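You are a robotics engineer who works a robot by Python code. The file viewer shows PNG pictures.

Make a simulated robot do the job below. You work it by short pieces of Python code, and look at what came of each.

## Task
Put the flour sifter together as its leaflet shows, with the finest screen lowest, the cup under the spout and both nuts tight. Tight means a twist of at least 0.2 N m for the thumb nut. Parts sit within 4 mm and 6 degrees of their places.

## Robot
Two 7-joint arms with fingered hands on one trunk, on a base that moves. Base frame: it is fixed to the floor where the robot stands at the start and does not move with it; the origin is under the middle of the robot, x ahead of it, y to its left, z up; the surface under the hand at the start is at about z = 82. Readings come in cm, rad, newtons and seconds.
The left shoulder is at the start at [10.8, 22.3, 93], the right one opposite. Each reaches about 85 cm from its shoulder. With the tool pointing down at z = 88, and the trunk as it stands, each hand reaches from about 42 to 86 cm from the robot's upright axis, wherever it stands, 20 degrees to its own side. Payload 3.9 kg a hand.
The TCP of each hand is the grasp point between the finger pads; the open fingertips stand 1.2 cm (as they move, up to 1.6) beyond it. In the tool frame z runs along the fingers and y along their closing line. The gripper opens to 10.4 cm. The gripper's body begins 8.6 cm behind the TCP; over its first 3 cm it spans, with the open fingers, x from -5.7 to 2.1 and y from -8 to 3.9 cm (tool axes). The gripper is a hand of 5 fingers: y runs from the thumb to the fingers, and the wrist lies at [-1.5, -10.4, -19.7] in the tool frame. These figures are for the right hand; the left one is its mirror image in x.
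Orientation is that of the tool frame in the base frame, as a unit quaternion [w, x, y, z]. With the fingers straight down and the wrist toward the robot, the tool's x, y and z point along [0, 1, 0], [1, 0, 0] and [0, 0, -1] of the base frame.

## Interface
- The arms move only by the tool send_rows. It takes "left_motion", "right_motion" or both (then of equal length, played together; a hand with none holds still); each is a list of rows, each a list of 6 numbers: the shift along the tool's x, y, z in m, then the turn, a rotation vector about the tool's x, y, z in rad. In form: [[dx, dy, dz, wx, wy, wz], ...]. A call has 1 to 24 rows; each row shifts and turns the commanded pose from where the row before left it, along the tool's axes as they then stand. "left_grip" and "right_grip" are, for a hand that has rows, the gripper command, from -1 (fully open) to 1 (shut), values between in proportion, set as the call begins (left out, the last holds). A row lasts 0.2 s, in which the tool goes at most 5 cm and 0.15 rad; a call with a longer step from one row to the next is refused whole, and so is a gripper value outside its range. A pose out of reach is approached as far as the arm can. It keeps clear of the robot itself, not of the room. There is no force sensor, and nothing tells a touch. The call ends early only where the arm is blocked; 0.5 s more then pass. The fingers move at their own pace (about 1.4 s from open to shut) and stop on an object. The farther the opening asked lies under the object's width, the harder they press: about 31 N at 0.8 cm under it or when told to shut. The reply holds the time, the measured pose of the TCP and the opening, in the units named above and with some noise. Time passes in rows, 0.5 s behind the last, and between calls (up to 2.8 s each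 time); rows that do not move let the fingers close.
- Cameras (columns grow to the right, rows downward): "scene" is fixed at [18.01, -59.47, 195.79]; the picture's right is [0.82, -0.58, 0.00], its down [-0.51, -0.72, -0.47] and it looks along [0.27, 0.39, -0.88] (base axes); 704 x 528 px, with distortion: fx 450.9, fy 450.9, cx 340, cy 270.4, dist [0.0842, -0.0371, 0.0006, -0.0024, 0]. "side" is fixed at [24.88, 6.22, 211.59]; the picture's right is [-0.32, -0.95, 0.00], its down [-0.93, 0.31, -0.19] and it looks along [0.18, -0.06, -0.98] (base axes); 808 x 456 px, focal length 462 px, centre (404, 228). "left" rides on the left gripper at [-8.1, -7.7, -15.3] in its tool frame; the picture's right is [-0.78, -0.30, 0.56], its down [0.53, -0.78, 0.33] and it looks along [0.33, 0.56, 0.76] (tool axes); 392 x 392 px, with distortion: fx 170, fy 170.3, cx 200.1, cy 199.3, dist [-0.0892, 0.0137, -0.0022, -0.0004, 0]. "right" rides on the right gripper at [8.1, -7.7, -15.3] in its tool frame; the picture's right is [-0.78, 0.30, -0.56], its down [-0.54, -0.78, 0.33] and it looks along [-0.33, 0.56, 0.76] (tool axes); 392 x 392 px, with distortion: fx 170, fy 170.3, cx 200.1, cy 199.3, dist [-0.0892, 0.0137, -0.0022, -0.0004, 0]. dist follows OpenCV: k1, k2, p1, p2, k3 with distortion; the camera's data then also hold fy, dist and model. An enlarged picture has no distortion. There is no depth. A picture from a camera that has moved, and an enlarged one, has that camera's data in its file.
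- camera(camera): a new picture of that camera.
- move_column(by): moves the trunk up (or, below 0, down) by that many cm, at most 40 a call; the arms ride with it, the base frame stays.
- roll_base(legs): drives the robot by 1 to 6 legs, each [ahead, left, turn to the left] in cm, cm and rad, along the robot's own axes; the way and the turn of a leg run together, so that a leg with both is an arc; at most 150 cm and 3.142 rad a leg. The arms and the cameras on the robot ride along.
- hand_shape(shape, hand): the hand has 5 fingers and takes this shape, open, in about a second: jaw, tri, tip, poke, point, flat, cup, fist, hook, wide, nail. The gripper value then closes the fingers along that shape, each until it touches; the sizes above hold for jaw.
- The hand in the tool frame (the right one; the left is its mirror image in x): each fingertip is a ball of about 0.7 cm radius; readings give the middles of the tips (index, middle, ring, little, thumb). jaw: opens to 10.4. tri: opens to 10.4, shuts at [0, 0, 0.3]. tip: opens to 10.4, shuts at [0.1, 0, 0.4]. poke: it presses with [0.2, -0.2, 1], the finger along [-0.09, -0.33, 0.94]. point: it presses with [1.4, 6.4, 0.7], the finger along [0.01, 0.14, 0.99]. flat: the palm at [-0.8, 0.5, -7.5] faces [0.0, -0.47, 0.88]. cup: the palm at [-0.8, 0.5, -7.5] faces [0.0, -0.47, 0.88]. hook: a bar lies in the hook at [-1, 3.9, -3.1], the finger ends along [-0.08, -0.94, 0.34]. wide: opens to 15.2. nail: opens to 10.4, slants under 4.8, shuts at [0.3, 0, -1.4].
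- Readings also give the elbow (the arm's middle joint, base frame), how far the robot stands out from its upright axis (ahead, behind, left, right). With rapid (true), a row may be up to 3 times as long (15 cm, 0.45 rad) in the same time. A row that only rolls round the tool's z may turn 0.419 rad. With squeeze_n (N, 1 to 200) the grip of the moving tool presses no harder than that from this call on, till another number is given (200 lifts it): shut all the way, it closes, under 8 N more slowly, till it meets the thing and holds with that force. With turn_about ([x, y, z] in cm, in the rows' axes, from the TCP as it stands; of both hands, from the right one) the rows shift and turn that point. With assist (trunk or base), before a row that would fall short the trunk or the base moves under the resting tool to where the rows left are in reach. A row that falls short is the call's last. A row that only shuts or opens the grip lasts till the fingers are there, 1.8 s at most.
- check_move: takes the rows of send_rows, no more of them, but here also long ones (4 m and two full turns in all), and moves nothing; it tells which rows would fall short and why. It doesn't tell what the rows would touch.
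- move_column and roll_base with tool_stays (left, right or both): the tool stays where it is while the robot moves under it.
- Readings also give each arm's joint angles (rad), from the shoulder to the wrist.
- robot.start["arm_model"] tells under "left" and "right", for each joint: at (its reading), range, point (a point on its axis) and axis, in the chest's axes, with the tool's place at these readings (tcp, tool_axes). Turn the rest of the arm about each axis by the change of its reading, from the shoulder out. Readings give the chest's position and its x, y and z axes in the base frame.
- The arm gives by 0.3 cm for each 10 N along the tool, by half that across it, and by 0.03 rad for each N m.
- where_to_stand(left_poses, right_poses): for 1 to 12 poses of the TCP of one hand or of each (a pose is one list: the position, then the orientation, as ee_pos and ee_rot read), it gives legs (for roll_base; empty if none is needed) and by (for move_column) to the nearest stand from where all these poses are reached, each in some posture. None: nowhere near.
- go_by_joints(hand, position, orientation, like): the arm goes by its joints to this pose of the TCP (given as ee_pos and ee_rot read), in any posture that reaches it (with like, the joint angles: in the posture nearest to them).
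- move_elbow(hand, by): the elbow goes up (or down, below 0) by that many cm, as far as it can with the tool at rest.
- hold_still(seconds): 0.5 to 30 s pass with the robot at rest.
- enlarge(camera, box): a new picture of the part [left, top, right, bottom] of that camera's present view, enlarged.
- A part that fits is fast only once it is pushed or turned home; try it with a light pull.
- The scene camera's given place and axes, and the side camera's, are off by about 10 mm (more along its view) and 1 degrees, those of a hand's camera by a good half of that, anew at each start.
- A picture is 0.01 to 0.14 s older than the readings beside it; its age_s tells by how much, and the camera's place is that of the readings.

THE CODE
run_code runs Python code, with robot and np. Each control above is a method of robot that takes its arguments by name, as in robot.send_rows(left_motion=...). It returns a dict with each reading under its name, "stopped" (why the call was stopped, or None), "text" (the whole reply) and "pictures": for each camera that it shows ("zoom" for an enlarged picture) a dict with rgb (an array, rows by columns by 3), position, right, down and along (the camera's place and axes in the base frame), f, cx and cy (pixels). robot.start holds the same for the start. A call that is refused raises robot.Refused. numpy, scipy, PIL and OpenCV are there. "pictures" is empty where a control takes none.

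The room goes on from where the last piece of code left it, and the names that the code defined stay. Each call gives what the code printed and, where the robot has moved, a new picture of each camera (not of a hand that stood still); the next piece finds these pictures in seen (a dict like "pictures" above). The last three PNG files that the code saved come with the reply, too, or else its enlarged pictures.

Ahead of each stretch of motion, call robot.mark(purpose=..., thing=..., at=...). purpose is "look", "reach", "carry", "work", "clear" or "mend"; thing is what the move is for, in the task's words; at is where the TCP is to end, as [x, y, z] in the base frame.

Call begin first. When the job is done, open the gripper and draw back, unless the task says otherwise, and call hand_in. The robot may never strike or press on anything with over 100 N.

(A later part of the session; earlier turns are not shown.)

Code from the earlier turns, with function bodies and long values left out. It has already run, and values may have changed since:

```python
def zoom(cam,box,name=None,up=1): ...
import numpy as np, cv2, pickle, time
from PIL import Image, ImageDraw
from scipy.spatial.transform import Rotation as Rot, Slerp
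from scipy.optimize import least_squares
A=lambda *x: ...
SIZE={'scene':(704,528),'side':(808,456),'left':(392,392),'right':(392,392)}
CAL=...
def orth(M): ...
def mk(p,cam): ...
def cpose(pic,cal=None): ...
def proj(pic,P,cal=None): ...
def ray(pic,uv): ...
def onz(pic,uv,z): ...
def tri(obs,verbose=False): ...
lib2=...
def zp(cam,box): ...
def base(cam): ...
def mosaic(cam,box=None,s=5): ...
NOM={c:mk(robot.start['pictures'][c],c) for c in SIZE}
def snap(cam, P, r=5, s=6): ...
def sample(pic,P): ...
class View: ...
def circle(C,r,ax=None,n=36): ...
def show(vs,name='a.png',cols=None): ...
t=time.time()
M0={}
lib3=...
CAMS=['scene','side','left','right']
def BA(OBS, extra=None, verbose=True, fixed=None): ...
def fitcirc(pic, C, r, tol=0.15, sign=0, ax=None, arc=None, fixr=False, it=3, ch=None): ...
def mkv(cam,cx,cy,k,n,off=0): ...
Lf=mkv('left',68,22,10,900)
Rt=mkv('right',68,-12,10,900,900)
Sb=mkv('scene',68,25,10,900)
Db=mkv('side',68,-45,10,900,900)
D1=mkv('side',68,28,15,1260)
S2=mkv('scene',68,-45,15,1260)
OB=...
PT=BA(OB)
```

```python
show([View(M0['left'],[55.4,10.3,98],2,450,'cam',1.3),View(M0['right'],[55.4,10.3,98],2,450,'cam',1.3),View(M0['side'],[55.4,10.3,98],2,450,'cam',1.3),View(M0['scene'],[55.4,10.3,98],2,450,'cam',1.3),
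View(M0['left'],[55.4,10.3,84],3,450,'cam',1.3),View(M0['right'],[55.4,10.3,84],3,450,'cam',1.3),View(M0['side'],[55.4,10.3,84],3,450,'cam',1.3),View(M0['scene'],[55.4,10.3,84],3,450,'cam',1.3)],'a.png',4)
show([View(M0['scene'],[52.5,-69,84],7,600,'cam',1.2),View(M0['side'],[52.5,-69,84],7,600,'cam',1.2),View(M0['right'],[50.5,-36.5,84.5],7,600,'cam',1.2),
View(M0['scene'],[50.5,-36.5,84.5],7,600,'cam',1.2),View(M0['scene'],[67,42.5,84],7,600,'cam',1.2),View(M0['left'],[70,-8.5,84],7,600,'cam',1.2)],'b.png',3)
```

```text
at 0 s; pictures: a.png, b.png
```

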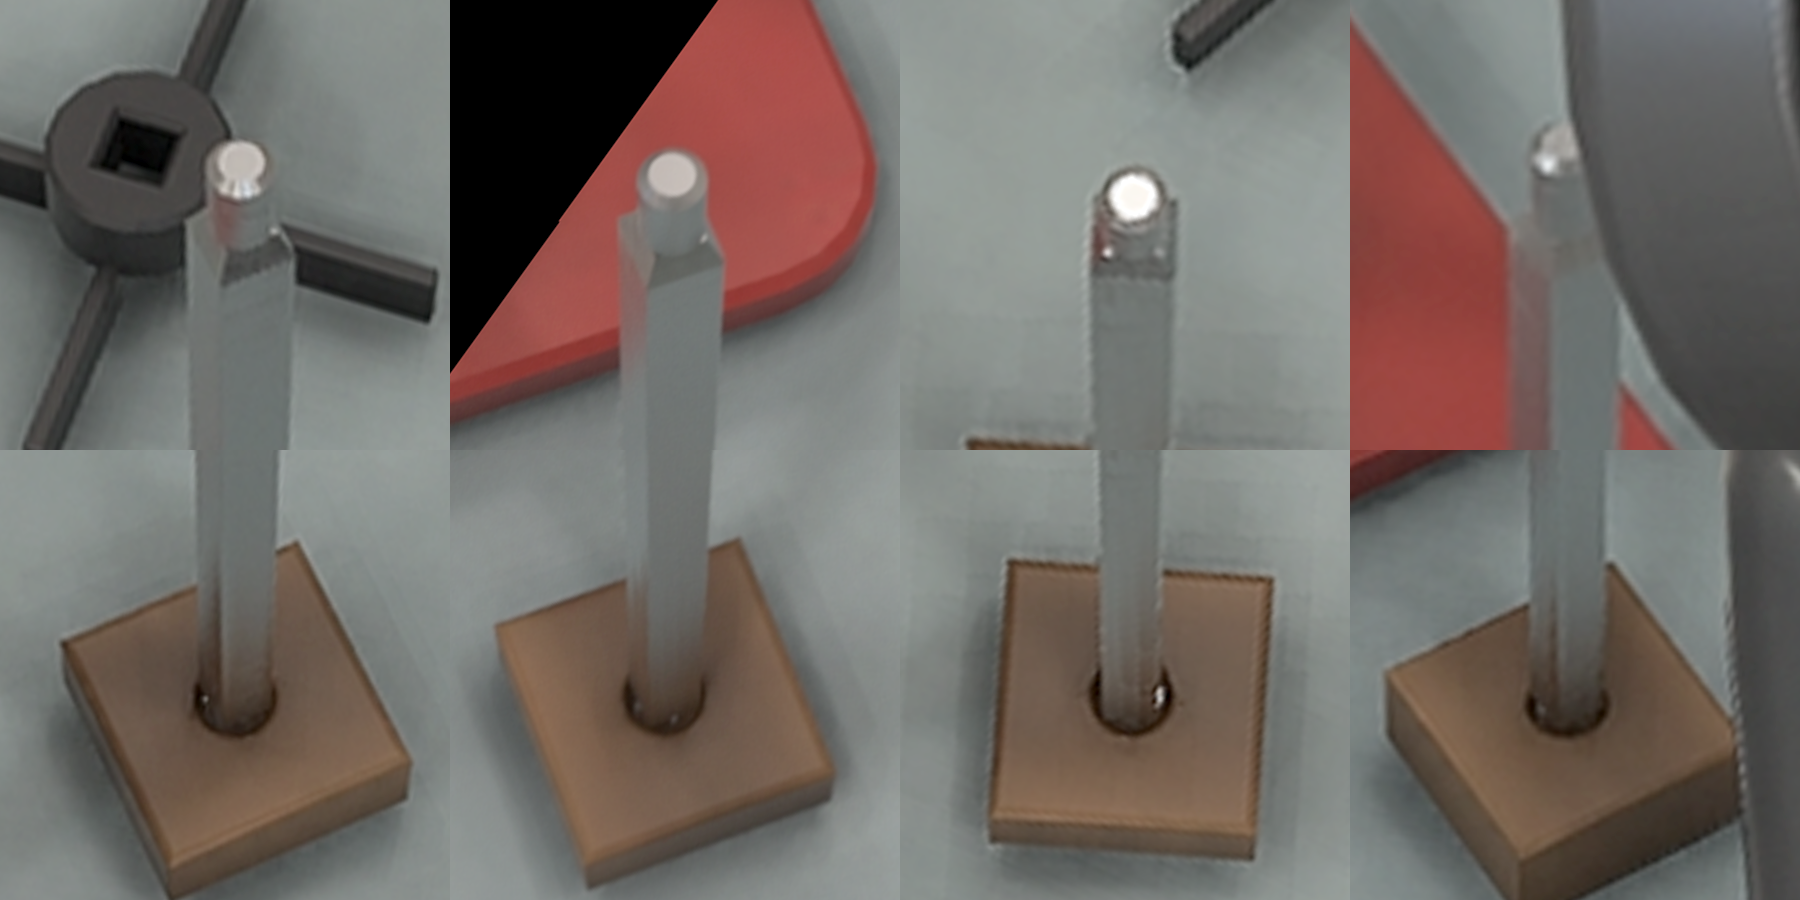

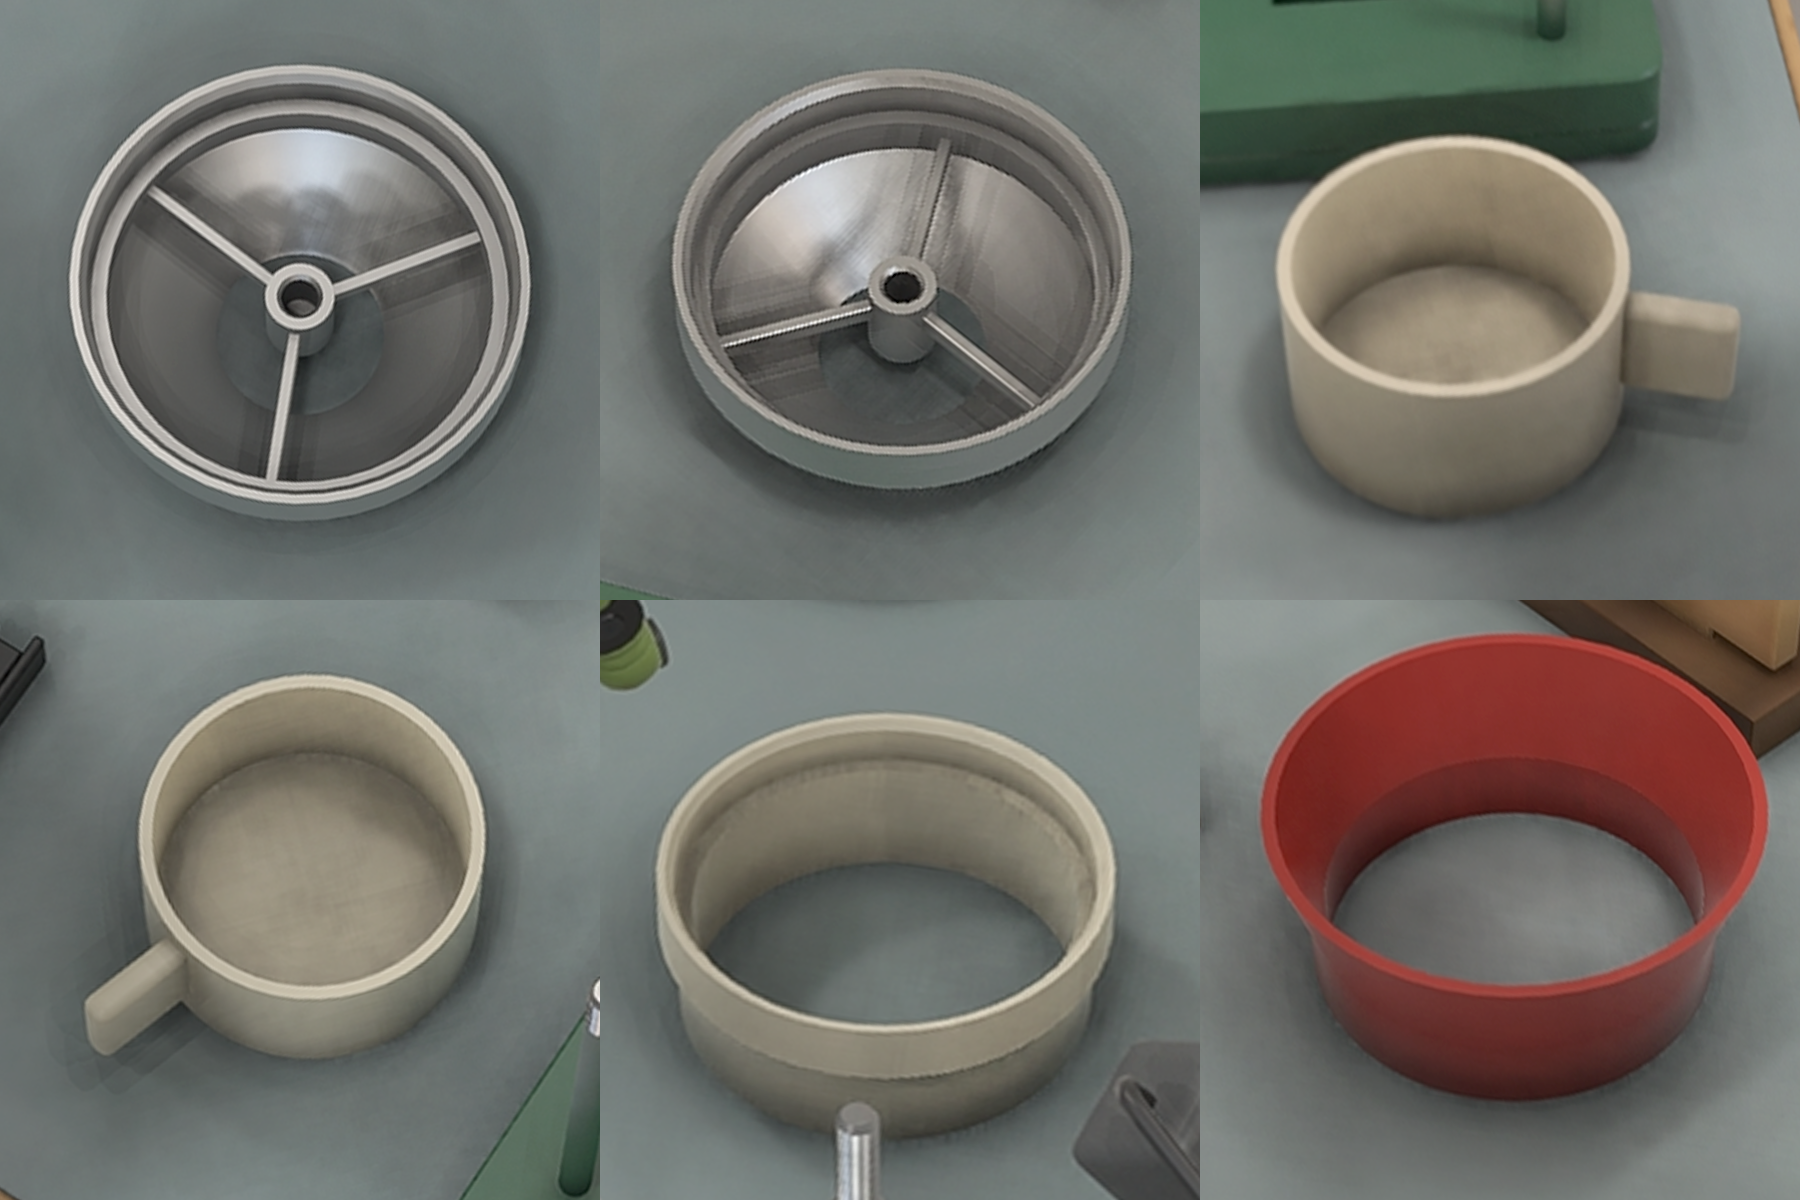

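```python
def q2R(q): return Rot.from_quat([q[1],q[2],q[3],q[0]]).as_matrix()
def R2q(R):
    x,y,z,w=Rot.from_matrix(R).as_quat(); return [float(w),float(x),float(y),float(z)]
def readings(n=6):
    rs=[robot.camera(camera='left') for i in range(n)]
    return rs
r=robot.camera(camera='left'); print(r.keys()); print(r['text'])
```

```text
dict_keys(['stopped', 'text', 'taken', 'pictures'])
taken
at 0 s; pictures: none, as the robot has not moved
```

```python
S=robot.start
vs=[]
for h in ('left','right'):
    p=A(S[h+'_ee_pos']); R=q2R(S[h+'_ee_rot']); tips=p+A(S[h+'_fingertips'])@R.T
    for cam,i in ((h,0),(h,4),('scene',0),('side',4)):
        v=View(M0[cam],tips[i],3,450,'cam',1.2)
        for t in tips:
            d=t-cpose(M0[cam])[0]; v.circ(t,.7,ax=d,dots=24)
        vs.append(v)
show(vs,'a.png',4)
vs=[]
for h in ('left','right'):
    p=A(S[h+'_ee_pos'])
    for cam in ('scene','side'):
        vs.append(View(M0[cam],p+A(-3,0,12),13,700,'cam',1.5))
show(vs,'b.png',2)
```

```text
at 0 s; pictures: a.png, b.png
```

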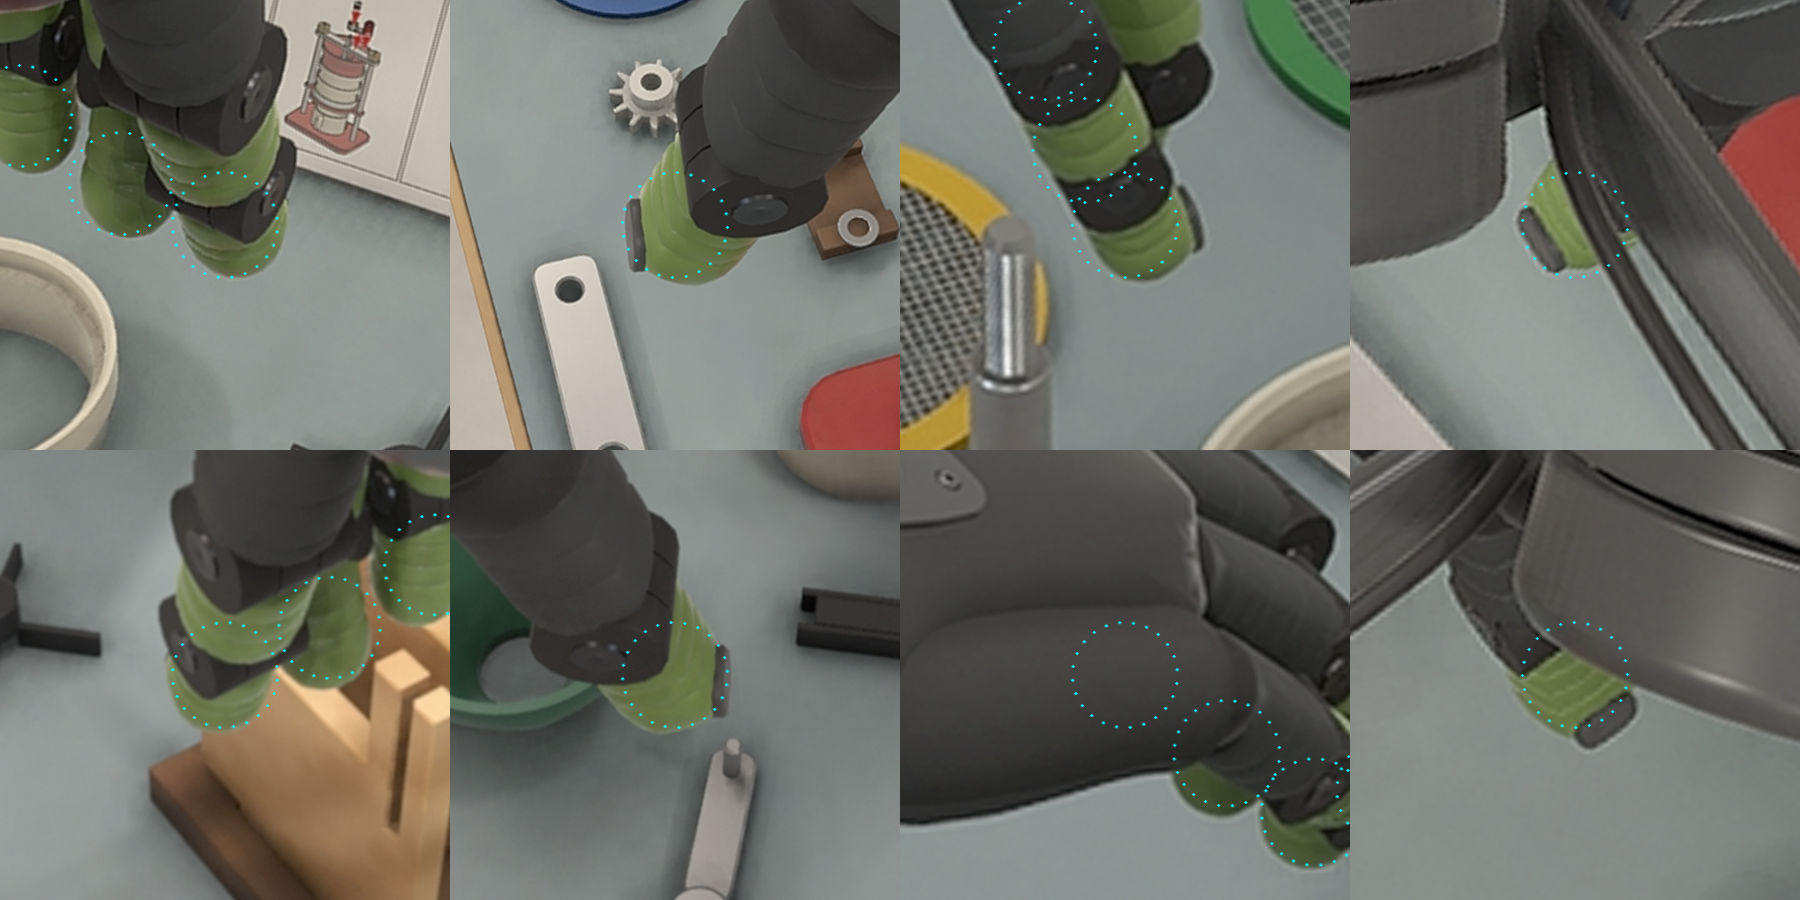

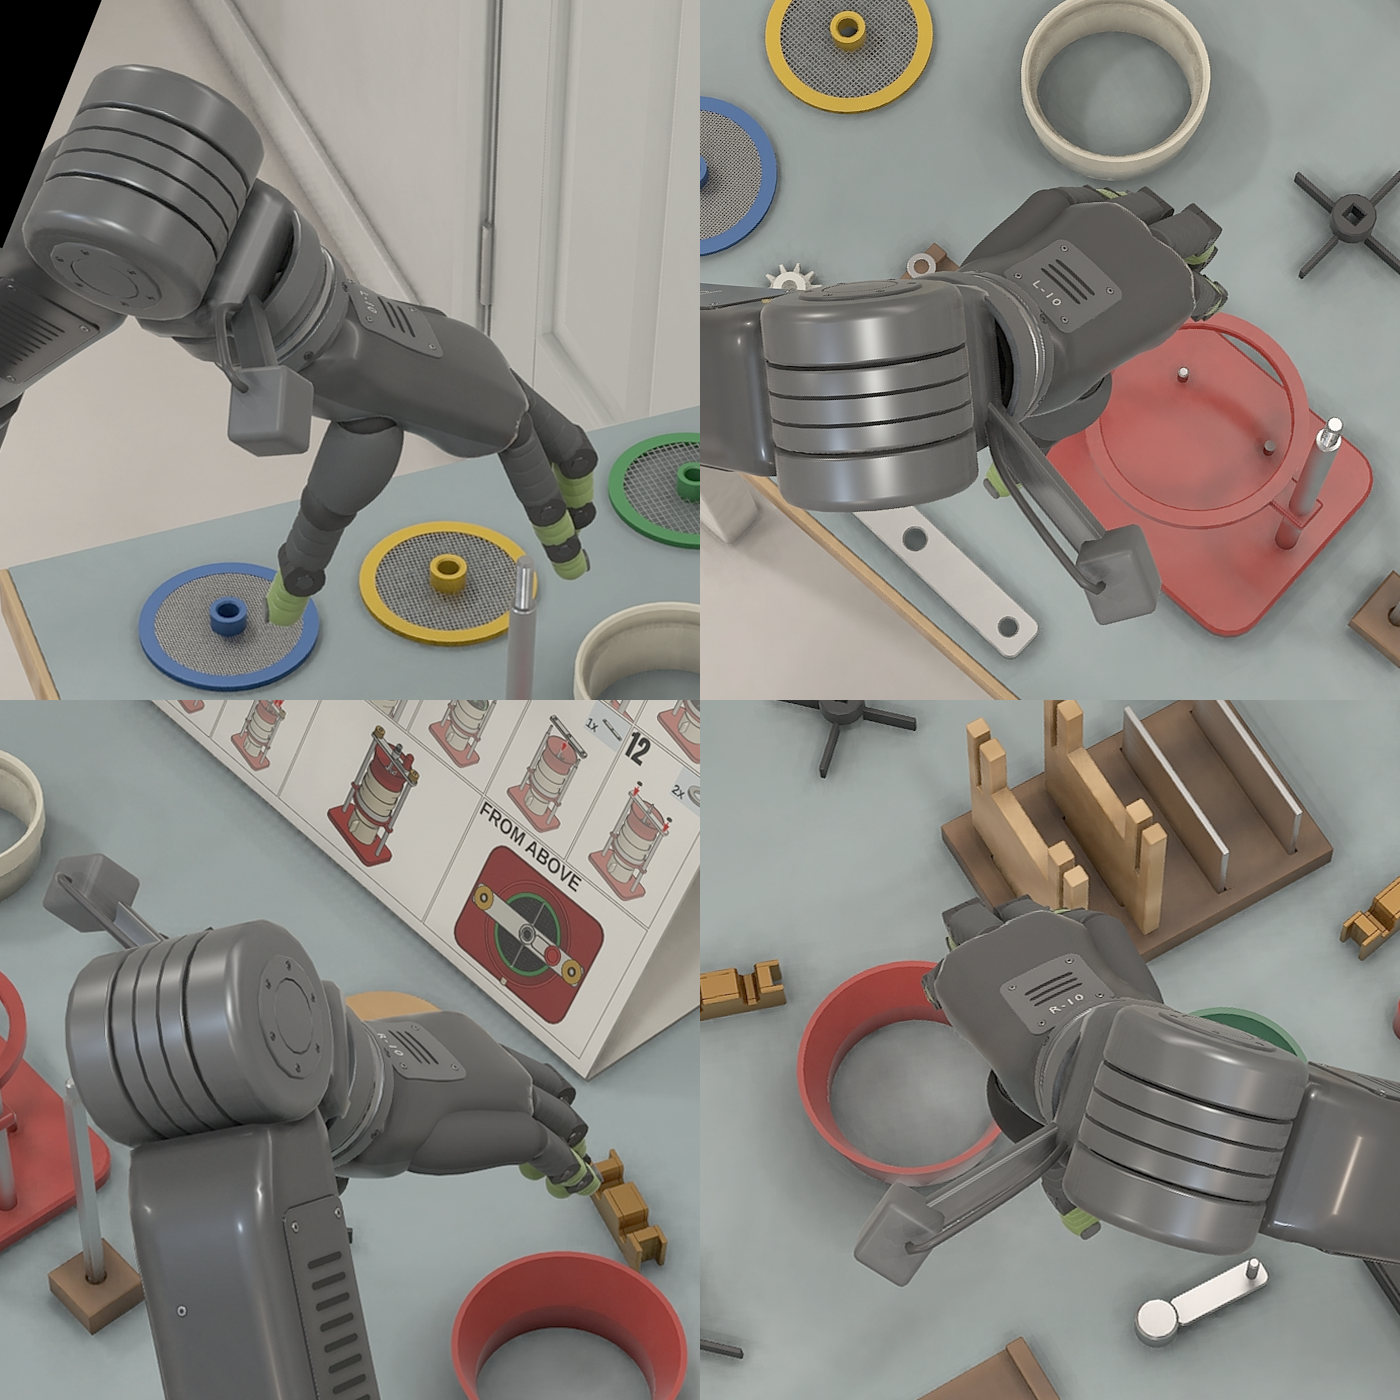

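```python
L=[('blue','side'),('blue','left'),('padA','side'),('padB','side'),('padB','left'),('padC','side'),
('cap','right'),('cap','left'),('nut1','side'),('nut1','scene'),('washR','left'),('washR','scene'),
('crank','scene'),('knob','scene'),('funnel','scene'),('postR','side'),('barM','left'),('barR','left')]
show([View(M0[c],PT[n],2,300,'top',1.6 if n[:3] in('pad','cap') else 1.1).grid(1) for n,c in L],'a.png',6)
L=[(A(68.5,-63.5,82.5),'scene',4),(A(68.5,-63.5,82.5),'side',4),(A(51.5,40.5,82.3),'scene',4),(A(51.5,40.5,82.3),'left',4),(A(54.3,17.4,104.5),'left',2.5),(A(54.3,17.4,104.5),'scene',2.5),(PT['padB'],'left',5),(PT['padC'],'left',5)]
show([View(M0[c],P,h,450,'cam',1.3) for P,c,h in L],'b.png',4)
```

```text
at 0 s; pictures: a.png, b.png
```

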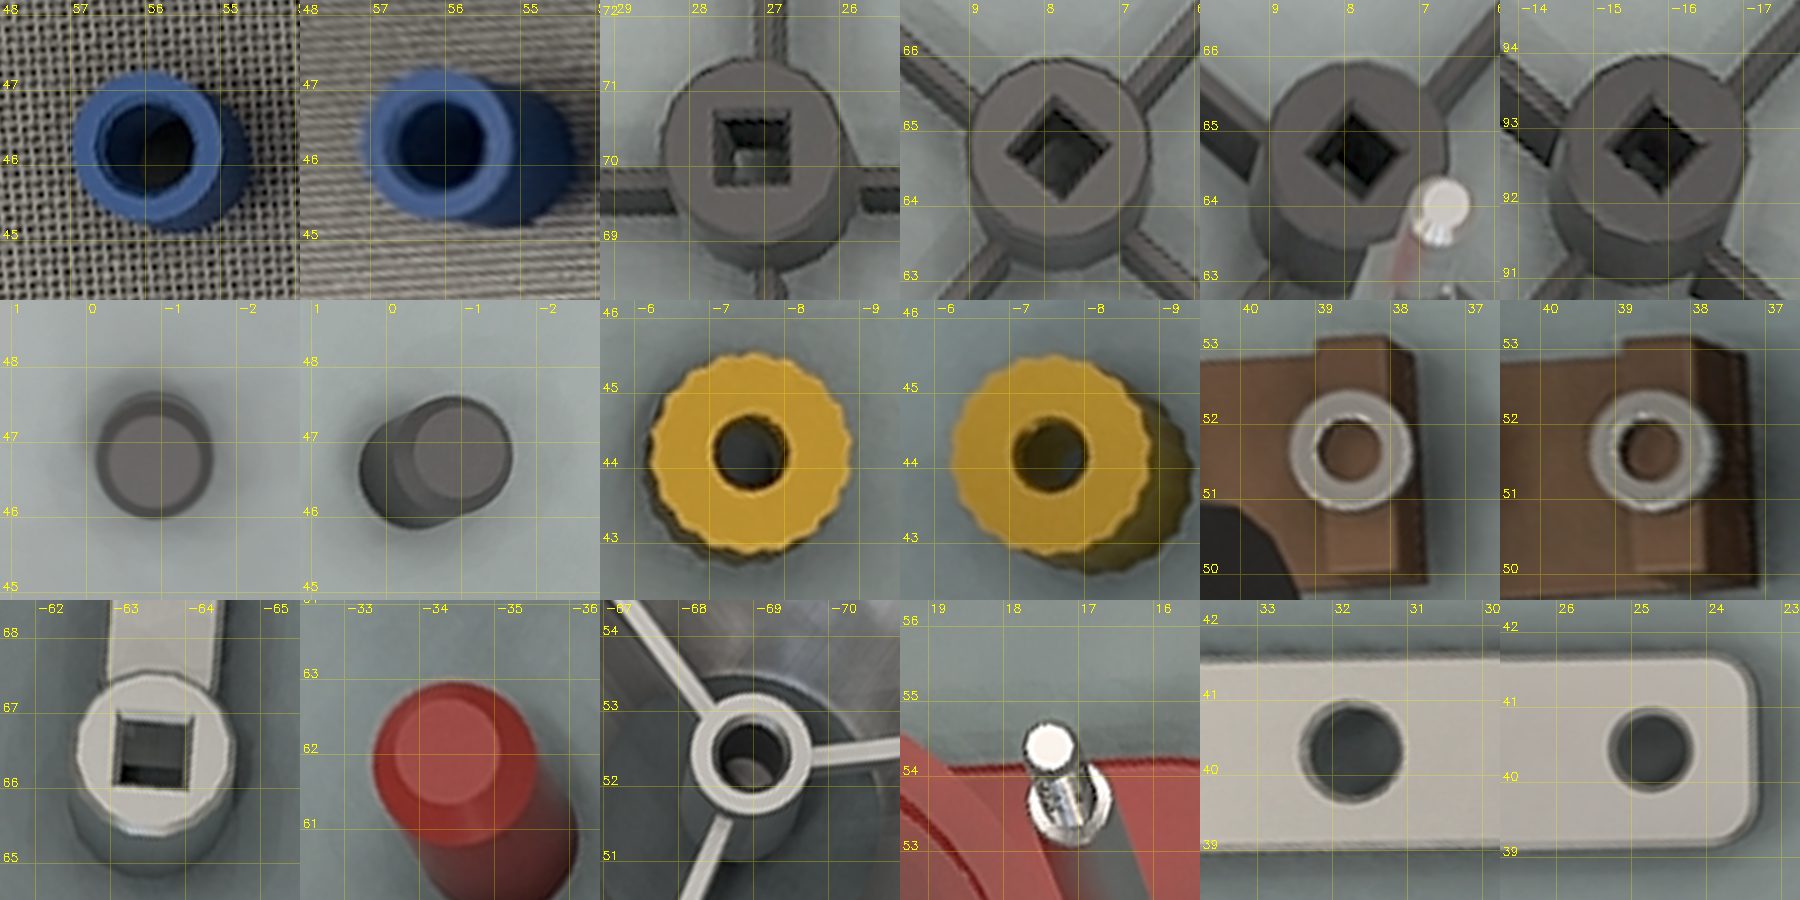

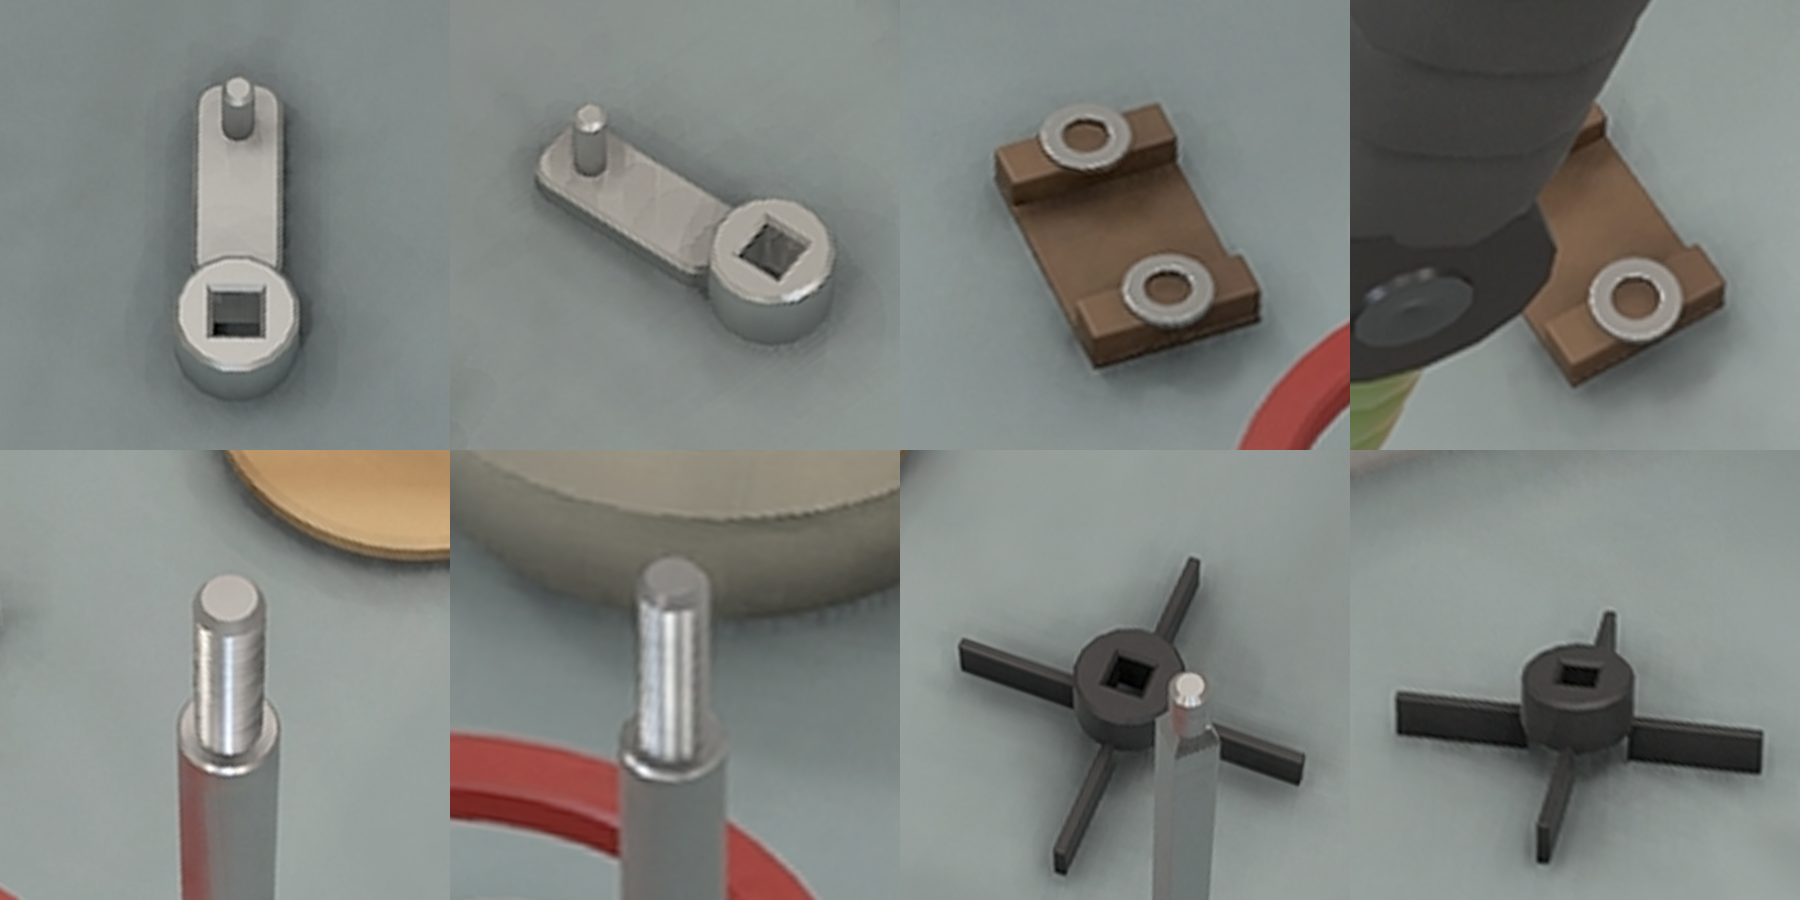

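```python
FE={'blue':(.99,['left','scene','side']),'yellow':(.99,['scene','side']),'green':(.99,['scene','side']),
'barM':(.62,['left','scene','side']),'barR':(.52,['left','scene','side']),'barL':(.52,['left','scene']),
'padA':(1.2,['left','right','side']),'padB':(1.2,['left','right','side']),'padC':(1.2,['left','right','scene','side']),
'postR':(.3,['left','scene','side']),'postL':(.3,['left','scene']),'shaft':(.22,['left','right','side']),
'nut1':(.52,['right','scene','side']),'nut2':(.52,['scene','side']),'funnel':(.8,['scene','side']),'crank':(1.0,['scene','side']),
'washR':(.8,['left','scene']),'washL':(.8,['scene','side']),'knob':(.7,['scene','side']),'bh1':(.52,['scene','side']),'bh2':(.52,['scene','side']),'gp1':(.3,['scene','side']),'cap':(.6,['left','right','side','scene'])}
vs=[];FO={}
for n,(r,cs) in FE.items():
    for c in cs:
        C,rr,rms,inl=fitcirc(M0[c],PT[n],r,.1)
        FO[n,c]=(C,rr,rms,inl)
        v=View(M0[c],PT[n],1.5,150,'top',1.3).circ(C,rr,dots=12); cv2.putText(v.img,'%s %s %.2f %.1f'%(n[:6],c[:2],rr,inl),(2,10),0,.35,(255,255,0),1); vs.append(v)
show(vs,'a.png',12)
```

```text
at 0 s; pictures: a.png
```

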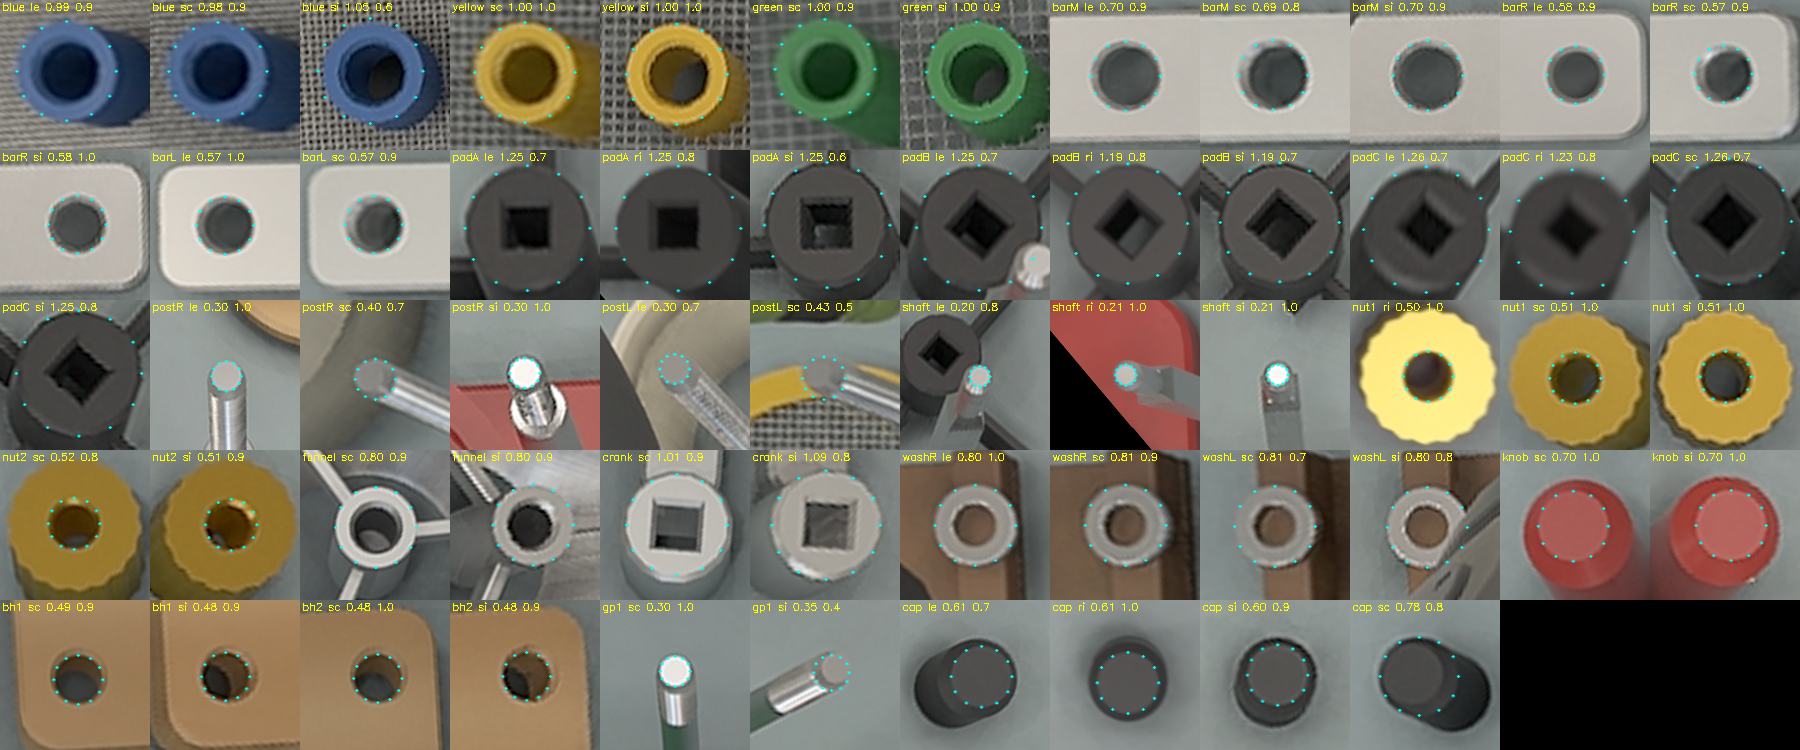

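```python
def circ3(pics,C,r,tol=.3,it=3,**k):
    C=A(C)
    for i in range(it):
        o=[];rs=[]
        for p in pics:
            c,rr,rms,inl=fitcirc(p,C,r,tol if i==0 else .1,**k); o.append((p,proj(p,c))); rs.append((round(rr,3),round(inl,2)))
        C=tri(o); r=np.median([x[0] for x in rs])
    return C,r,rs,o
BIG={'blueR':((46.2,55.95,81.7),4.0,['left','scene','side']),'yellowR':((58.55,55.85,81.8),4.0,['scene','side']),'greenR':((74.2,59.25,81.8),4.0,['scene','side']),
'ring1':((66.4,42.0,85.4),5.4,['left','scene','side']),'ring2':((88.1,55.7,85.4),5.4,['scene','side']),'hopper':((70.3,-9.0,86.6),5.75,['left','right','scene','side']),
'cup':((50.8,-36.3,86.2),4.0,['right','scene']),'funR':((52.5,-69,85),5.35,['scene','side']),'stR':((54.1,24.45,90.5),5.6,['left','scene','side'])}
vs=[]
for n,(C,r,cs) in BIG.items():
    for c in cs[:2]: vs.append(View(M0[c],C,7,300,'top').circ(C,r))
show(vs,'a.png',6)
vs=[]
for h in ('left','right'):
    p=A(S[h+'_ee_pos']); R=q2R(S[h+'_ee_rot']); m=A(-1 if h=='left' else 1,1,1)
    for cam in ('scene','side'):
        vs.append(View(M0[cam],p+R@(m*A(-1.5,-.8,-12)),4,450,'cam',1.5))
HV=vs; show(vs,'b.png')
```

```text
at 0 s; pictures: a.png, b.png
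```

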